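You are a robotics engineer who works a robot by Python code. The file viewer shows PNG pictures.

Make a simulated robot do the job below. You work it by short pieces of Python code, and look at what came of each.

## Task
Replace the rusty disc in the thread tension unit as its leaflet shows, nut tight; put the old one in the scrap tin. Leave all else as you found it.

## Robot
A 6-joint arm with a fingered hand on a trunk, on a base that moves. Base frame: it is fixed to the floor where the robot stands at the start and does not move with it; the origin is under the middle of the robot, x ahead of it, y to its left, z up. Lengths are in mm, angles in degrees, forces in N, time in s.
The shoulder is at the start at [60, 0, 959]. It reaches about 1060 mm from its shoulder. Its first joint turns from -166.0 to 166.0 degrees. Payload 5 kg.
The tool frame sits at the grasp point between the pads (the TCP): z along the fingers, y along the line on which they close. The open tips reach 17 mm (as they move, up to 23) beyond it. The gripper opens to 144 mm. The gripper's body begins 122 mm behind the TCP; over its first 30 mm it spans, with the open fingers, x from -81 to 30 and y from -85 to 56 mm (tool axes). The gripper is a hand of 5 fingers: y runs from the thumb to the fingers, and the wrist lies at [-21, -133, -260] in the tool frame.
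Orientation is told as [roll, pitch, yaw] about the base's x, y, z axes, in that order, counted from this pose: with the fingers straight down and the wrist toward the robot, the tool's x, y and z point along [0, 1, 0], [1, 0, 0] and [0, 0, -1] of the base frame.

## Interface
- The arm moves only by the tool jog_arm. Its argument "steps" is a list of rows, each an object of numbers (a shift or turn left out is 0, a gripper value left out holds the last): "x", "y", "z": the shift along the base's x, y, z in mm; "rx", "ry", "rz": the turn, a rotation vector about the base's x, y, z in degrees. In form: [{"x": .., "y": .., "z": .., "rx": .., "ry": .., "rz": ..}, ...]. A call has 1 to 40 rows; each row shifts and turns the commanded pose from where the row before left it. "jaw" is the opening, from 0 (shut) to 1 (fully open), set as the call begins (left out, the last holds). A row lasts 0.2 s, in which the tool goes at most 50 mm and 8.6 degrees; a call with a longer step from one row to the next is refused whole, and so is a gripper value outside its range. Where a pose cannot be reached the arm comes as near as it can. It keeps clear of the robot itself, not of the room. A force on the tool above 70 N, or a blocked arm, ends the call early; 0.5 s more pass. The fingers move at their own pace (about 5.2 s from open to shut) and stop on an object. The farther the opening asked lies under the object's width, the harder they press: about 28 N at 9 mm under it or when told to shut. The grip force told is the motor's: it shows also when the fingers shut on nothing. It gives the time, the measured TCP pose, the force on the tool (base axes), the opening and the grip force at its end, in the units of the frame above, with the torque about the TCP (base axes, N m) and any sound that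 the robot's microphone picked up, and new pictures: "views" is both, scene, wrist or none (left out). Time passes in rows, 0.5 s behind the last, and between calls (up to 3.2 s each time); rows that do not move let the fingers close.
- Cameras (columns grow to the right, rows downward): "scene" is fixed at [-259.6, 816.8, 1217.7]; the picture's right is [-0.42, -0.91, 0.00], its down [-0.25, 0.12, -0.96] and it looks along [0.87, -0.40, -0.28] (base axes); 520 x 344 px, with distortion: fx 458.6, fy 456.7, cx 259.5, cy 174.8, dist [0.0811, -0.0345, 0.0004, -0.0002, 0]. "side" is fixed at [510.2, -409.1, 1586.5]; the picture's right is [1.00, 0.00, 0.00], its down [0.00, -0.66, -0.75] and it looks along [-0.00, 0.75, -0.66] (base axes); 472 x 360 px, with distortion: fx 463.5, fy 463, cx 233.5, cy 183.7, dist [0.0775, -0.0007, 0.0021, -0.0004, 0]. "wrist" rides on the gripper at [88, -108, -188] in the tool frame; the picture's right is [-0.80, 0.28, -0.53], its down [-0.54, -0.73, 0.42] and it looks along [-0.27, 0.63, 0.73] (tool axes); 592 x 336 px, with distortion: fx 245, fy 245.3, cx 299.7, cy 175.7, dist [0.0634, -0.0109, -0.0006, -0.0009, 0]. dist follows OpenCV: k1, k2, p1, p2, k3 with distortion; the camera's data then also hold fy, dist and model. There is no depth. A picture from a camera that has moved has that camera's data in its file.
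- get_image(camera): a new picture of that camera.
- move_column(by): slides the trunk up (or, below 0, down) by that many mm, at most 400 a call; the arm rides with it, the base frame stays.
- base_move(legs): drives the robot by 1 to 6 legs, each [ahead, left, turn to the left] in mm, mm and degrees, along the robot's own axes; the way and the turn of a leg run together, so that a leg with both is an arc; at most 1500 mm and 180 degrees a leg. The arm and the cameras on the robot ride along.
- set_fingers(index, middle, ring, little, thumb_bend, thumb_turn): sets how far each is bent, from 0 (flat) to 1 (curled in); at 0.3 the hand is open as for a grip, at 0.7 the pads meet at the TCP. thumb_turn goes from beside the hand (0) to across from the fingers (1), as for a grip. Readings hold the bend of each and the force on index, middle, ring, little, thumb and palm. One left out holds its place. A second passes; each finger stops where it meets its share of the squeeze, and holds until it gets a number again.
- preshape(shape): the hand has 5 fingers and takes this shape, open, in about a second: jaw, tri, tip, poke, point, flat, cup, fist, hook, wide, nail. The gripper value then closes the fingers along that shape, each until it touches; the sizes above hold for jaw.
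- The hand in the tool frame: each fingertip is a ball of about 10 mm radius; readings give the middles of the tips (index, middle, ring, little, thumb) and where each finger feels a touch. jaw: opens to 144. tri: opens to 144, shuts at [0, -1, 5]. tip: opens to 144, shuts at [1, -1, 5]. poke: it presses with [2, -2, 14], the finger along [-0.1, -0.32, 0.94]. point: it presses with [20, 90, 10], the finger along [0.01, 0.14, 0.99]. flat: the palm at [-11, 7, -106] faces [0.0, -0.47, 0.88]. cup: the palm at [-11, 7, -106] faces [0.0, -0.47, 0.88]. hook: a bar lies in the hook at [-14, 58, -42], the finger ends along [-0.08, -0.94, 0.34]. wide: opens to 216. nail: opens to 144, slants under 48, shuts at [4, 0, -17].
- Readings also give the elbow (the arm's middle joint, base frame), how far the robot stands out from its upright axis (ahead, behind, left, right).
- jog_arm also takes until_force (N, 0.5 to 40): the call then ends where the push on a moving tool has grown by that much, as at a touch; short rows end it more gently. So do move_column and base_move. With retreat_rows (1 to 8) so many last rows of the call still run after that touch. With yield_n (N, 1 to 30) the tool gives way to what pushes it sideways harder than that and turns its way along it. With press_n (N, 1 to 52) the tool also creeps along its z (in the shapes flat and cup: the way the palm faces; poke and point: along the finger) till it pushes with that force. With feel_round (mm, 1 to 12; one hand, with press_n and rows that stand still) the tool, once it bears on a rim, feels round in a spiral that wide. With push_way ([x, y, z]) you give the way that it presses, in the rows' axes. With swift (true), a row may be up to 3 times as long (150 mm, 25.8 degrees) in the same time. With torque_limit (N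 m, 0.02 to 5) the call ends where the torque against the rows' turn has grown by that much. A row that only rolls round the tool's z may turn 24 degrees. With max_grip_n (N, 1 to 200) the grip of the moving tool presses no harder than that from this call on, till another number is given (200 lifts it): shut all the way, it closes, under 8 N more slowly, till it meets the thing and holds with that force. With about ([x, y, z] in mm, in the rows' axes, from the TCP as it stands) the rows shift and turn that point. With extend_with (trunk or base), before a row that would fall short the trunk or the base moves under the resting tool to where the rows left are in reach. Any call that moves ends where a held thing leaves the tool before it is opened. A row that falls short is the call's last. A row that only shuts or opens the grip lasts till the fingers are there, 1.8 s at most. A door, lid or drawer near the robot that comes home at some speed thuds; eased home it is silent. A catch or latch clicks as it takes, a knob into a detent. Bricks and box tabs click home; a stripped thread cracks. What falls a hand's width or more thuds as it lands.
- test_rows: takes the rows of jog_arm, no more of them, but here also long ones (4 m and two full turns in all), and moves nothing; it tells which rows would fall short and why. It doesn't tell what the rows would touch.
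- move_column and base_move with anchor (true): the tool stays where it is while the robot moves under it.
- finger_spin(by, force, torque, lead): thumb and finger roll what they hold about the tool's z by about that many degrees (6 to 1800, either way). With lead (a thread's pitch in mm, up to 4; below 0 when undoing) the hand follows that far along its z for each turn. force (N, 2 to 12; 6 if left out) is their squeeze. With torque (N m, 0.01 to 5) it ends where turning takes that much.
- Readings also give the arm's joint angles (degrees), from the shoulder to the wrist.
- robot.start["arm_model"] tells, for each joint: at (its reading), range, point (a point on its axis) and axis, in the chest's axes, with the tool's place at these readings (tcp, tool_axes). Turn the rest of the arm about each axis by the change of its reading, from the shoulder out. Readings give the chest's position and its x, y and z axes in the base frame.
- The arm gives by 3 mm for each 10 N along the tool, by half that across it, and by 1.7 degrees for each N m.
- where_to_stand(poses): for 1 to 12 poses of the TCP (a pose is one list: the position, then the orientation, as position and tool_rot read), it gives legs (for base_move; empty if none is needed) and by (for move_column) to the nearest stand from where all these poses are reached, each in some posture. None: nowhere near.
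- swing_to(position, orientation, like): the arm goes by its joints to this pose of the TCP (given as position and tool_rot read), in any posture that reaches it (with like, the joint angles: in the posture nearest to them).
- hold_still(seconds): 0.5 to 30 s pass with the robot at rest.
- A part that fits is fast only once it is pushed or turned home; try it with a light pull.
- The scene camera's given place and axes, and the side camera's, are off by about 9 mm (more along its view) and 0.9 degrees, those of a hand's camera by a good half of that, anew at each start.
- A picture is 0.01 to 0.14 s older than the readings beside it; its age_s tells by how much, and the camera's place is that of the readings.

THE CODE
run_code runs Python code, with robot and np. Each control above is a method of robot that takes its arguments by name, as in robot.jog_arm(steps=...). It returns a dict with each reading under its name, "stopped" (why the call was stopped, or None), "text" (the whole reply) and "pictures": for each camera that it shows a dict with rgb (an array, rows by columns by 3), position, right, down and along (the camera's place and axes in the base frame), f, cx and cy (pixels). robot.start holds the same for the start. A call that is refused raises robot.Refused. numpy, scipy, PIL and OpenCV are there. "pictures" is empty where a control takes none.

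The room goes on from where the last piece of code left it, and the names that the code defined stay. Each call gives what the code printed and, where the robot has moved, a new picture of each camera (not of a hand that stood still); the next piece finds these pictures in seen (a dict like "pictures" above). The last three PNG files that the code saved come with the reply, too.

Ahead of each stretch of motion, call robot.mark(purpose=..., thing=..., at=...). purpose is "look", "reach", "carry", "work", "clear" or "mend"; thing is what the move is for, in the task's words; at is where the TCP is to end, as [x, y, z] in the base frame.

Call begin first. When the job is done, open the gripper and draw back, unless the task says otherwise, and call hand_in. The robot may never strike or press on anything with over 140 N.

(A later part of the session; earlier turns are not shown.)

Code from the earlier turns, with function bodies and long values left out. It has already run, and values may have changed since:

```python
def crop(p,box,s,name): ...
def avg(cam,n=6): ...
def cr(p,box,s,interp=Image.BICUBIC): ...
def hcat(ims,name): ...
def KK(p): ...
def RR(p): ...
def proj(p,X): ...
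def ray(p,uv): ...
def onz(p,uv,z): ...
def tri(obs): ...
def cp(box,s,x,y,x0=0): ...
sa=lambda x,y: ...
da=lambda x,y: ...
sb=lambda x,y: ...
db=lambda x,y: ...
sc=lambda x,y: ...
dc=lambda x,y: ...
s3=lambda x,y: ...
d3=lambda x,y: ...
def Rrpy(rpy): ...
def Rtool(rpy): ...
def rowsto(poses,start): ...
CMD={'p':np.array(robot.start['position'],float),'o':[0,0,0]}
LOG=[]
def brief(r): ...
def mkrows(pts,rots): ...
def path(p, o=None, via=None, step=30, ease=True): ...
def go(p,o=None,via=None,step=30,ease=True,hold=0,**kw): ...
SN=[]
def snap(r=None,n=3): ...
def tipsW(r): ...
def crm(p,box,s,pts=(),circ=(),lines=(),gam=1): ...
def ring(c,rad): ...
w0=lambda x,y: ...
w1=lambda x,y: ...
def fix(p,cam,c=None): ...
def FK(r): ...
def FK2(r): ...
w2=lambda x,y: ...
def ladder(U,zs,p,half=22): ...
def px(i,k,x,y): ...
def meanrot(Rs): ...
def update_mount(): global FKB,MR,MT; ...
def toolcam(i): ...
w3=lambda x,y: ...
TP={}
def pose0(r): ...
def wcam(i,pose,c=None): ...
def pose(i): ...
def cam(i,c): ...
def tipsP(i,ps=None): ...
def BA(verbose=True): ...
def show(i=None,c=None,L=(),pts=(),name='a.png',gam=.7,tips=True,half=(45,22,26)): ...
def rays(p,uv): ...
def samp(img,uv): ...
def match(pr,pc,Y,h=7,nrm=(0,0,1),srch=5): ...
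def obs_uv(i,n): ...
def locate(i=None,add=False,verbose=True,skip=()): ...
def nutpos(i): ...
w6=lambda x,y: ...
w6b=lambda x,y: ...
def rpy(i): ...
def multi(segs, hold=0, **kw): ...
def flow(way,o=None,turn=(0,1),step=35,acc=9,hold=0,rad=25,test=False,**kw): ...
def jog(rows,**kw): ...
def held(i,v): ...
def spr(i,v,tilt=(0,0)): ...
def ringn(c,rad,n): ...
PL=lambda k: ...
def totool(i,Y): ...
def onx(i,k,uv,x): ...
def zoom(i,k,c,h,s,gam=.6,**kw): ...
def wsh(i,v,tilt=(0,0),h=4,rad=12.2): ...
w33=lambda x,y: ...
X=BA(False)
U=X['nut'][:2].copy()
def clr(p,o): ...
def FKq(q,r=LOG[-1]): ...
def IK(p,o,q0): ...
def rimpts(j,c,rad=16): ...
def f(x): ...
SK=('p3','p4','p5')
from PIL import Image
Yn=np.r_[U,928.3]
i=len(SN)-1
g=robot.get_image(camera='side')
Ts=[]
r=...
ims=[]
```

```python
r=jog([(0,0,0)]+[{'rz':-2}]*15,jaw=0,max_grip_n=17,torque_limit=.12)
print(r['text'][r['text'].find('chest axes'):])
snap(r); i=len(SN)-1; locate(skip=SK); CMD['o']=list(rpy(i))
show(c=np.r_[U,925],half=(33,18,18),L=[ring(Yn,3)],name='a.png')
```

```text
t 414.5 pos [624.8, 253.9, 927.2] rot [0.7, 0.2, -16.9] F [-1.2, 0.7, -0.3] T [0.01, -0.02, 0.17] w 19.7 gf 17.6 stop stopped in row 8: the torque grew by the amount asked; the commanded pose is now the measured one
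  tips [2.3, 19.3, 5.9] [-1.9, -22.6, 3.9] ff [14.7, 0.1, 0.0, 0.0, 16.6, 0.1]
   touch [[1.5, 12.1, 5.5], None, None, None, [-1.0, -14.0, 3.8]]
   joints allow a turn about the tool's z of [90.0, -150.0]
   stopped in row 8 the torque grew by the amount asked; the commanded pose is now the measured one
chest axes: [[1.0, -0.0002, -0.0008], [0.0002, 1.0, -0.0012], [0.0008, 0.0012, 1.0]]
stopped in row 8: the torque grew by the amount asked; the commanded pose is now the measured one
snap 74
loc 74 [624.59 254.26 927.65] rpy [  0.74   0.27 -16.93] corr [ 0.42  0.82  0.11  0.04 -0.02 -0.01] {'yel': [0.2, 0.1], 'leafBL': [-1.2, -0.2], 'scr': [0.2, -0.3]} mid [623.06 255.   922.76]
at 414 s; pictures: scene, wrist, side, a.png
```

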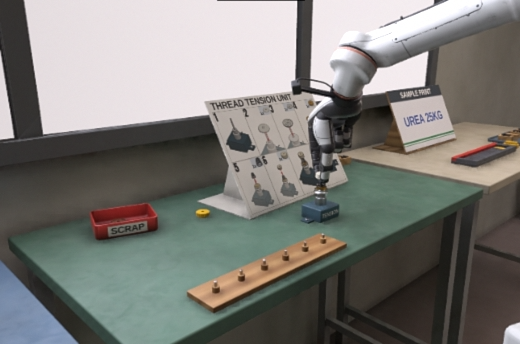

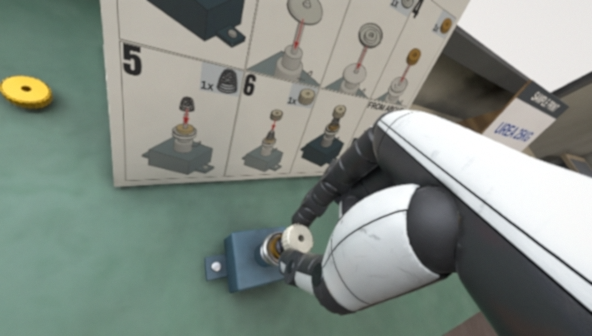

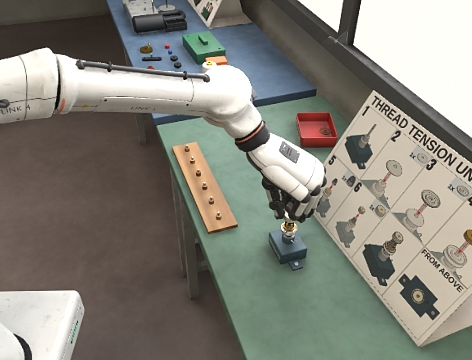

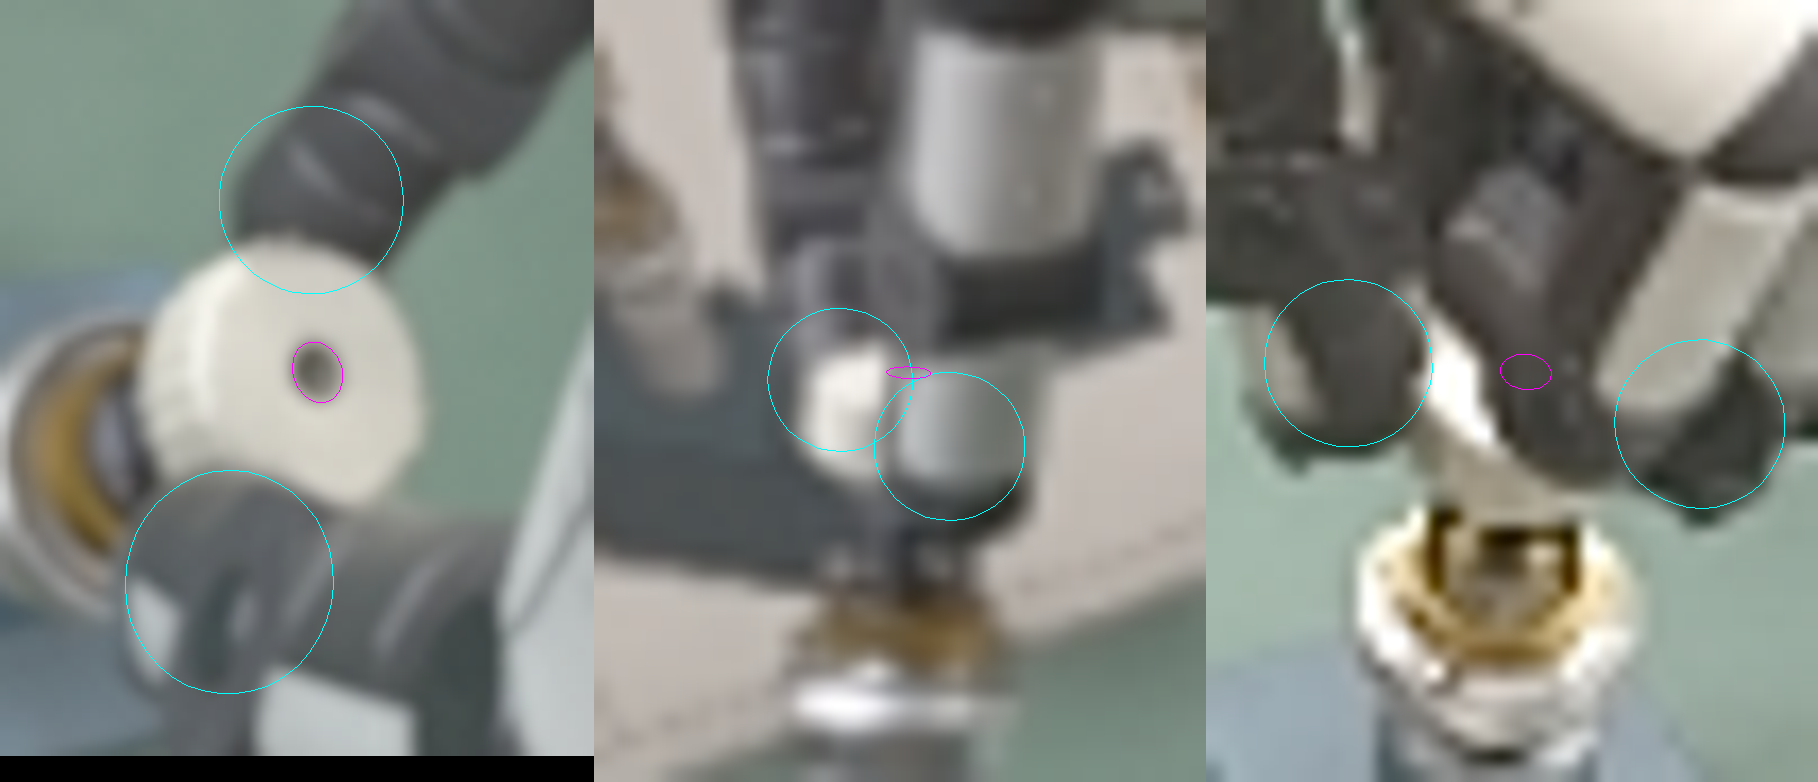

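```python
r=jog([(0,0,.6)]*4,until_force=4)
snap(r); i=len(SN)-1; locate(skip=SK)
show(c=np.r_[U,925],half=(33,18,18),L=[ring(Yn,3)],name='a.png')
```

```text
t 415.4 pos [624.5, 253.7, 927.6] rot [0.6, 0.3, -16.8] F [-1.1, -0.7, -0.5] T [-0.01, -0.02, 0.2] w 20.1 gf 16.8 stop None
  tips [2.3, 19.3, 5.9] [-0.6, -22.0, 4.1] ff [15.4, 0.1, 0.0, 0.0, 16.8, 0.1]
   touch [[1.4, 12.5, 6.6], None, None, None, [-0.3, -13.9, 4.0]]
   joints allow a turn about the tool's z of [90.0, -150.0]
snap 75
loc 75 [624.26 253.92 928.12] rpy [  0.63   0.31 -16.88] corr [ 0.49  0.1  -0.01 -0.02 -0.01 -0.06] {'yel': [0.5, 0.0], 'leafBL': [-1.3, 0.0], 'scr': [0.3, -0.4]} mid [623.2  255.19 923.13]
at 415 s; pictures: scene, wrist, side, a.png
```

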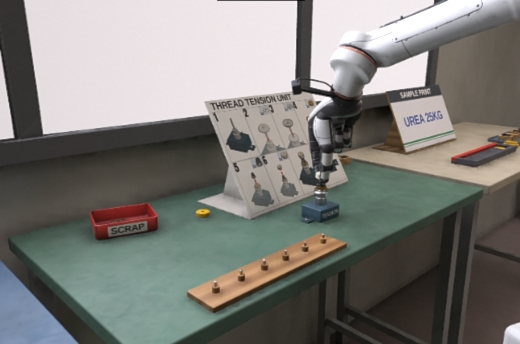

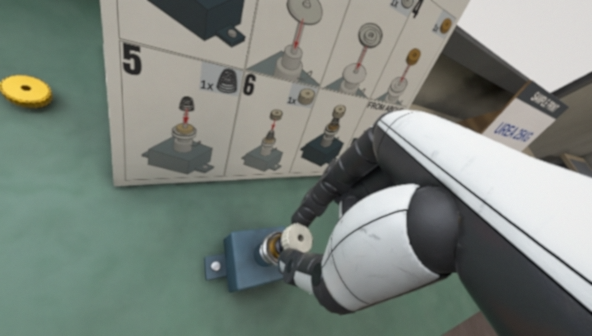

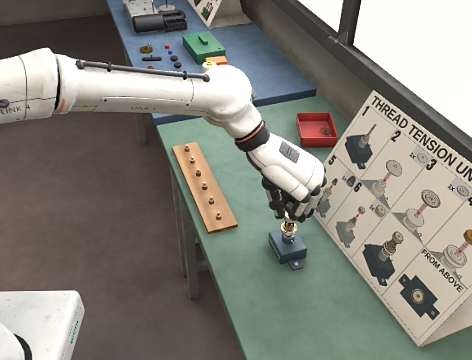

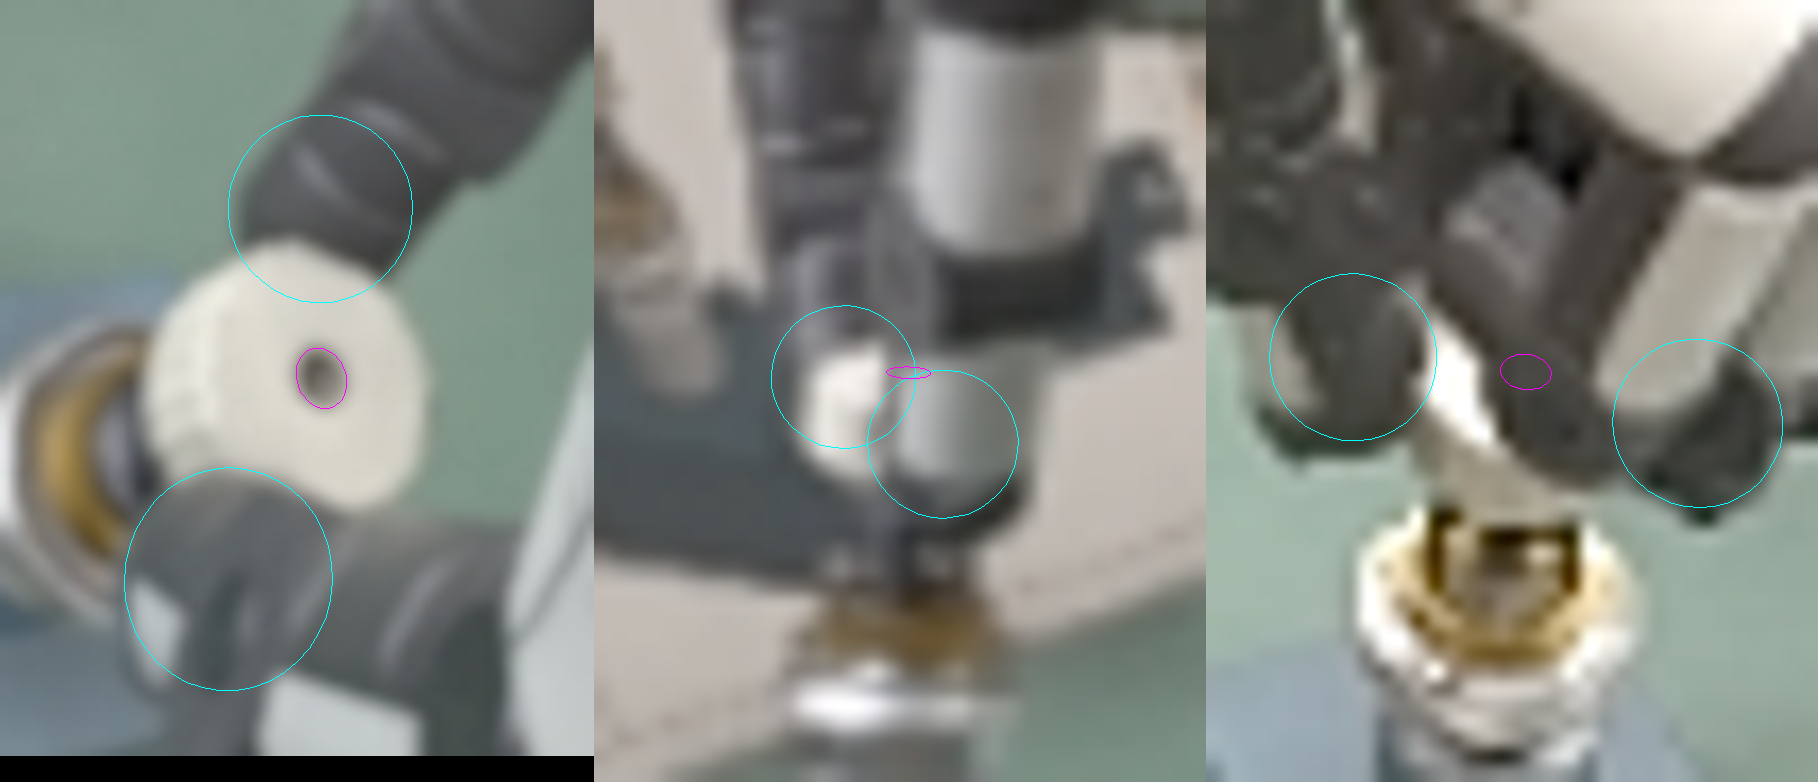

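```python
robot.mark(purpose='clear',thing='nut',at=[470,290,1070])
r=jog([(0,0,0)],jaw=.27)
p=CMD['p']
r=flow([[p[0],p[1],985],[470,290,1070]],[0,0,0],turn=(.2,1),jaw=1,rad=25,hold=2)
snap(r,n=6); i=len(SN)-1
ims=[]
for cn in ['side','scene']:
    for j in [0,i]:
        p=cam(j,cn); u,v=np.round(proj(p,np.r_[U,900])).astype(int)
        ims.append(crm(p,(u-14,v-22,u+14,v+22),16,lines=[ring(np.r_[U,928.3],3)],gam=1))
hcat(ims,'a.png')
for cn,nm in [('side','b.png'),('scene','c.png')]:
    a,b=SN[0][cn]['rgb'],SN[i][cn]['rgb']
    hcat([Image.fromarray(x).resize((int(x.shape[1]*1.3),int(x.shape[0]*1.3))) for x in [a,b,np.clip(np.abs(a.astype(int)-b)*3,0,255).astype(np.uint8)]],nm)
for n in ['nut','yel','leafBL','leafTL','bNR','bFR']:
    for cn in ['side','scene']:
        try:
            m=match(cam(0,cn),cam(i,cn),X[n],h=5,srch=5); print(n,cn,np.round(m[0]-proj(cam(0,cn),X[n]),2),round(m[1],2))
        except Exception as e: print(n,cn,'-')
```

```text
t 416.9 pos [623.6, 254.1, 930.9] rot [0.7, 0.3, -17.1] F [-0.2, -0.7, 0.8] T [-0.01, -0.01, -0.04] w 41.8 gf 0.0 stop None
  tips [0.4, 31.1, 6.3] [-0.9, -31.2, 3.2] ff [0.0, 0.0, 0.0, 0.0, 0.0, 0.0]
   mean force [-0.43, -0.46, -1.15]
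   joints allow a turn about the tool's z of [90.0, -150.0]
10 rows; every row is in reach
t 420.1 pos [469.2, 290.4, 1070.7] rot [0.2, -0.2, -0.1] F [0.2, 0.5, -0.4] T [-0.02, 0.01, 0.0] w 135.6 gf 0.1 stop None
  tips [-1.0, 78.7, 4.8] [-0.1, -83.4, 2.4] ff [0.0, 0.1, 0.0, 0.0, 0.1, 0.0]
   mean force [-0.01, 0.07, -0.06]
   joints allow a turn about the tool's z of [90.0, -140.0]
snap 76
nut side [-0.02 -0.03] 0.99
nut scene [-0.01  0.02] 1.0
yel side [-0.01 -0.  ] 1.0
yel scene [ 0. -0.] 1.0
leafBL side [ 0.03 -0.04] 1.0
leafBL scene [-0.06 -0.01] 1.0
leafTL side [-0.01 -0.01] 1.0
leafTL scene [-0.04 -0.01] 1.0
bNR side [ 0.14 -0.03] 1.0
bNR scene [-0.14 -0.08] 1.0
bFR side [ 0.19 -0.08] 1.0
bFR scene [-0.02 -0.07] 0.98
at 424 s; pictures: scene, wrist, side, a.png, b.png
```

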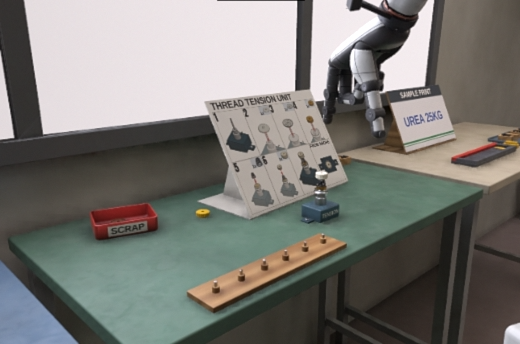

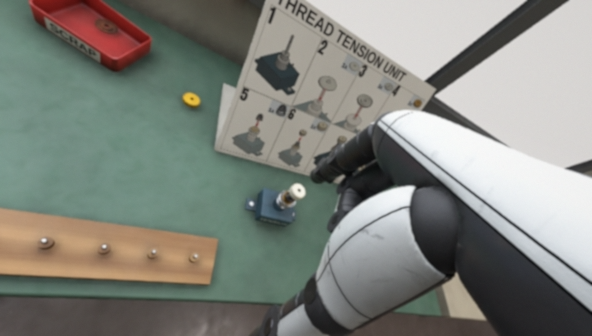

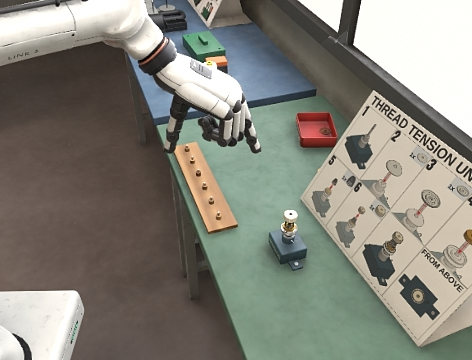

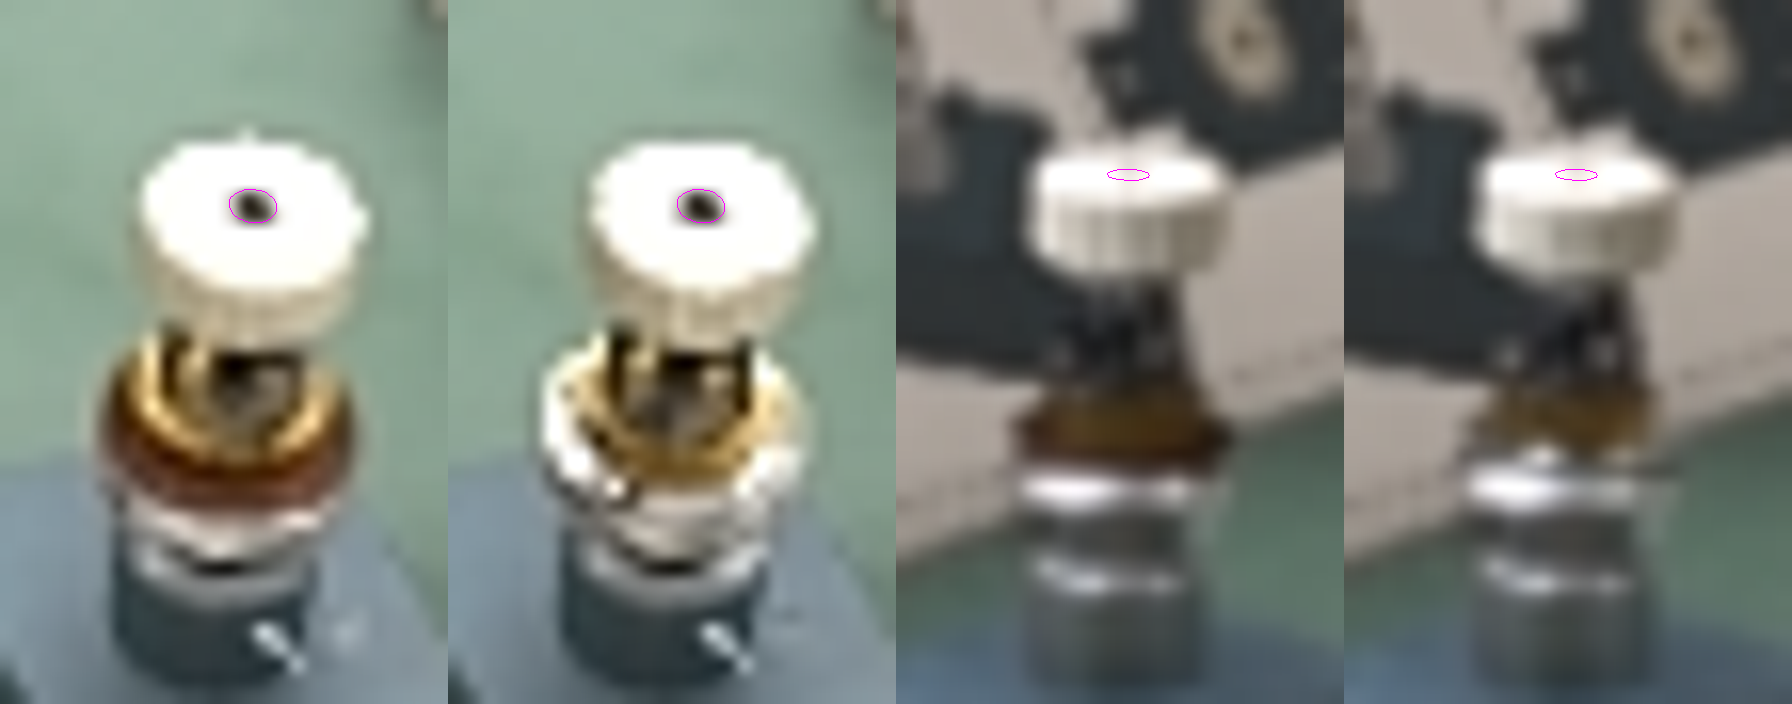

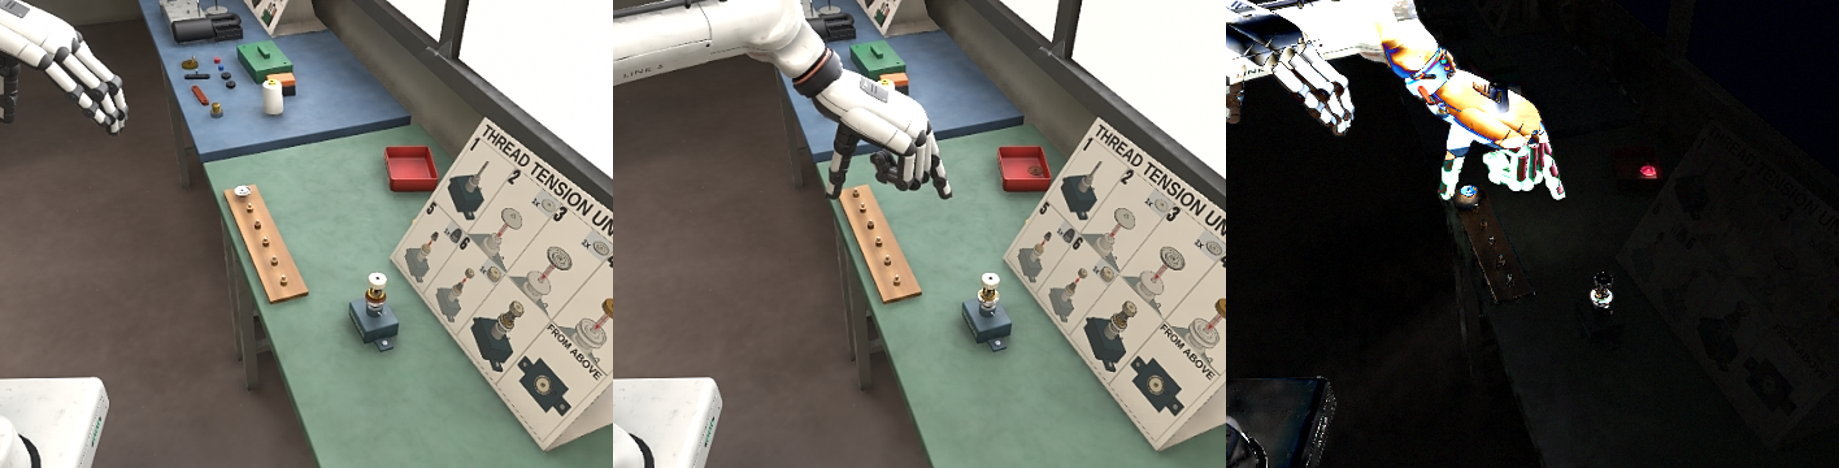

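Request:
hand_in()

```text
Handed in.
```

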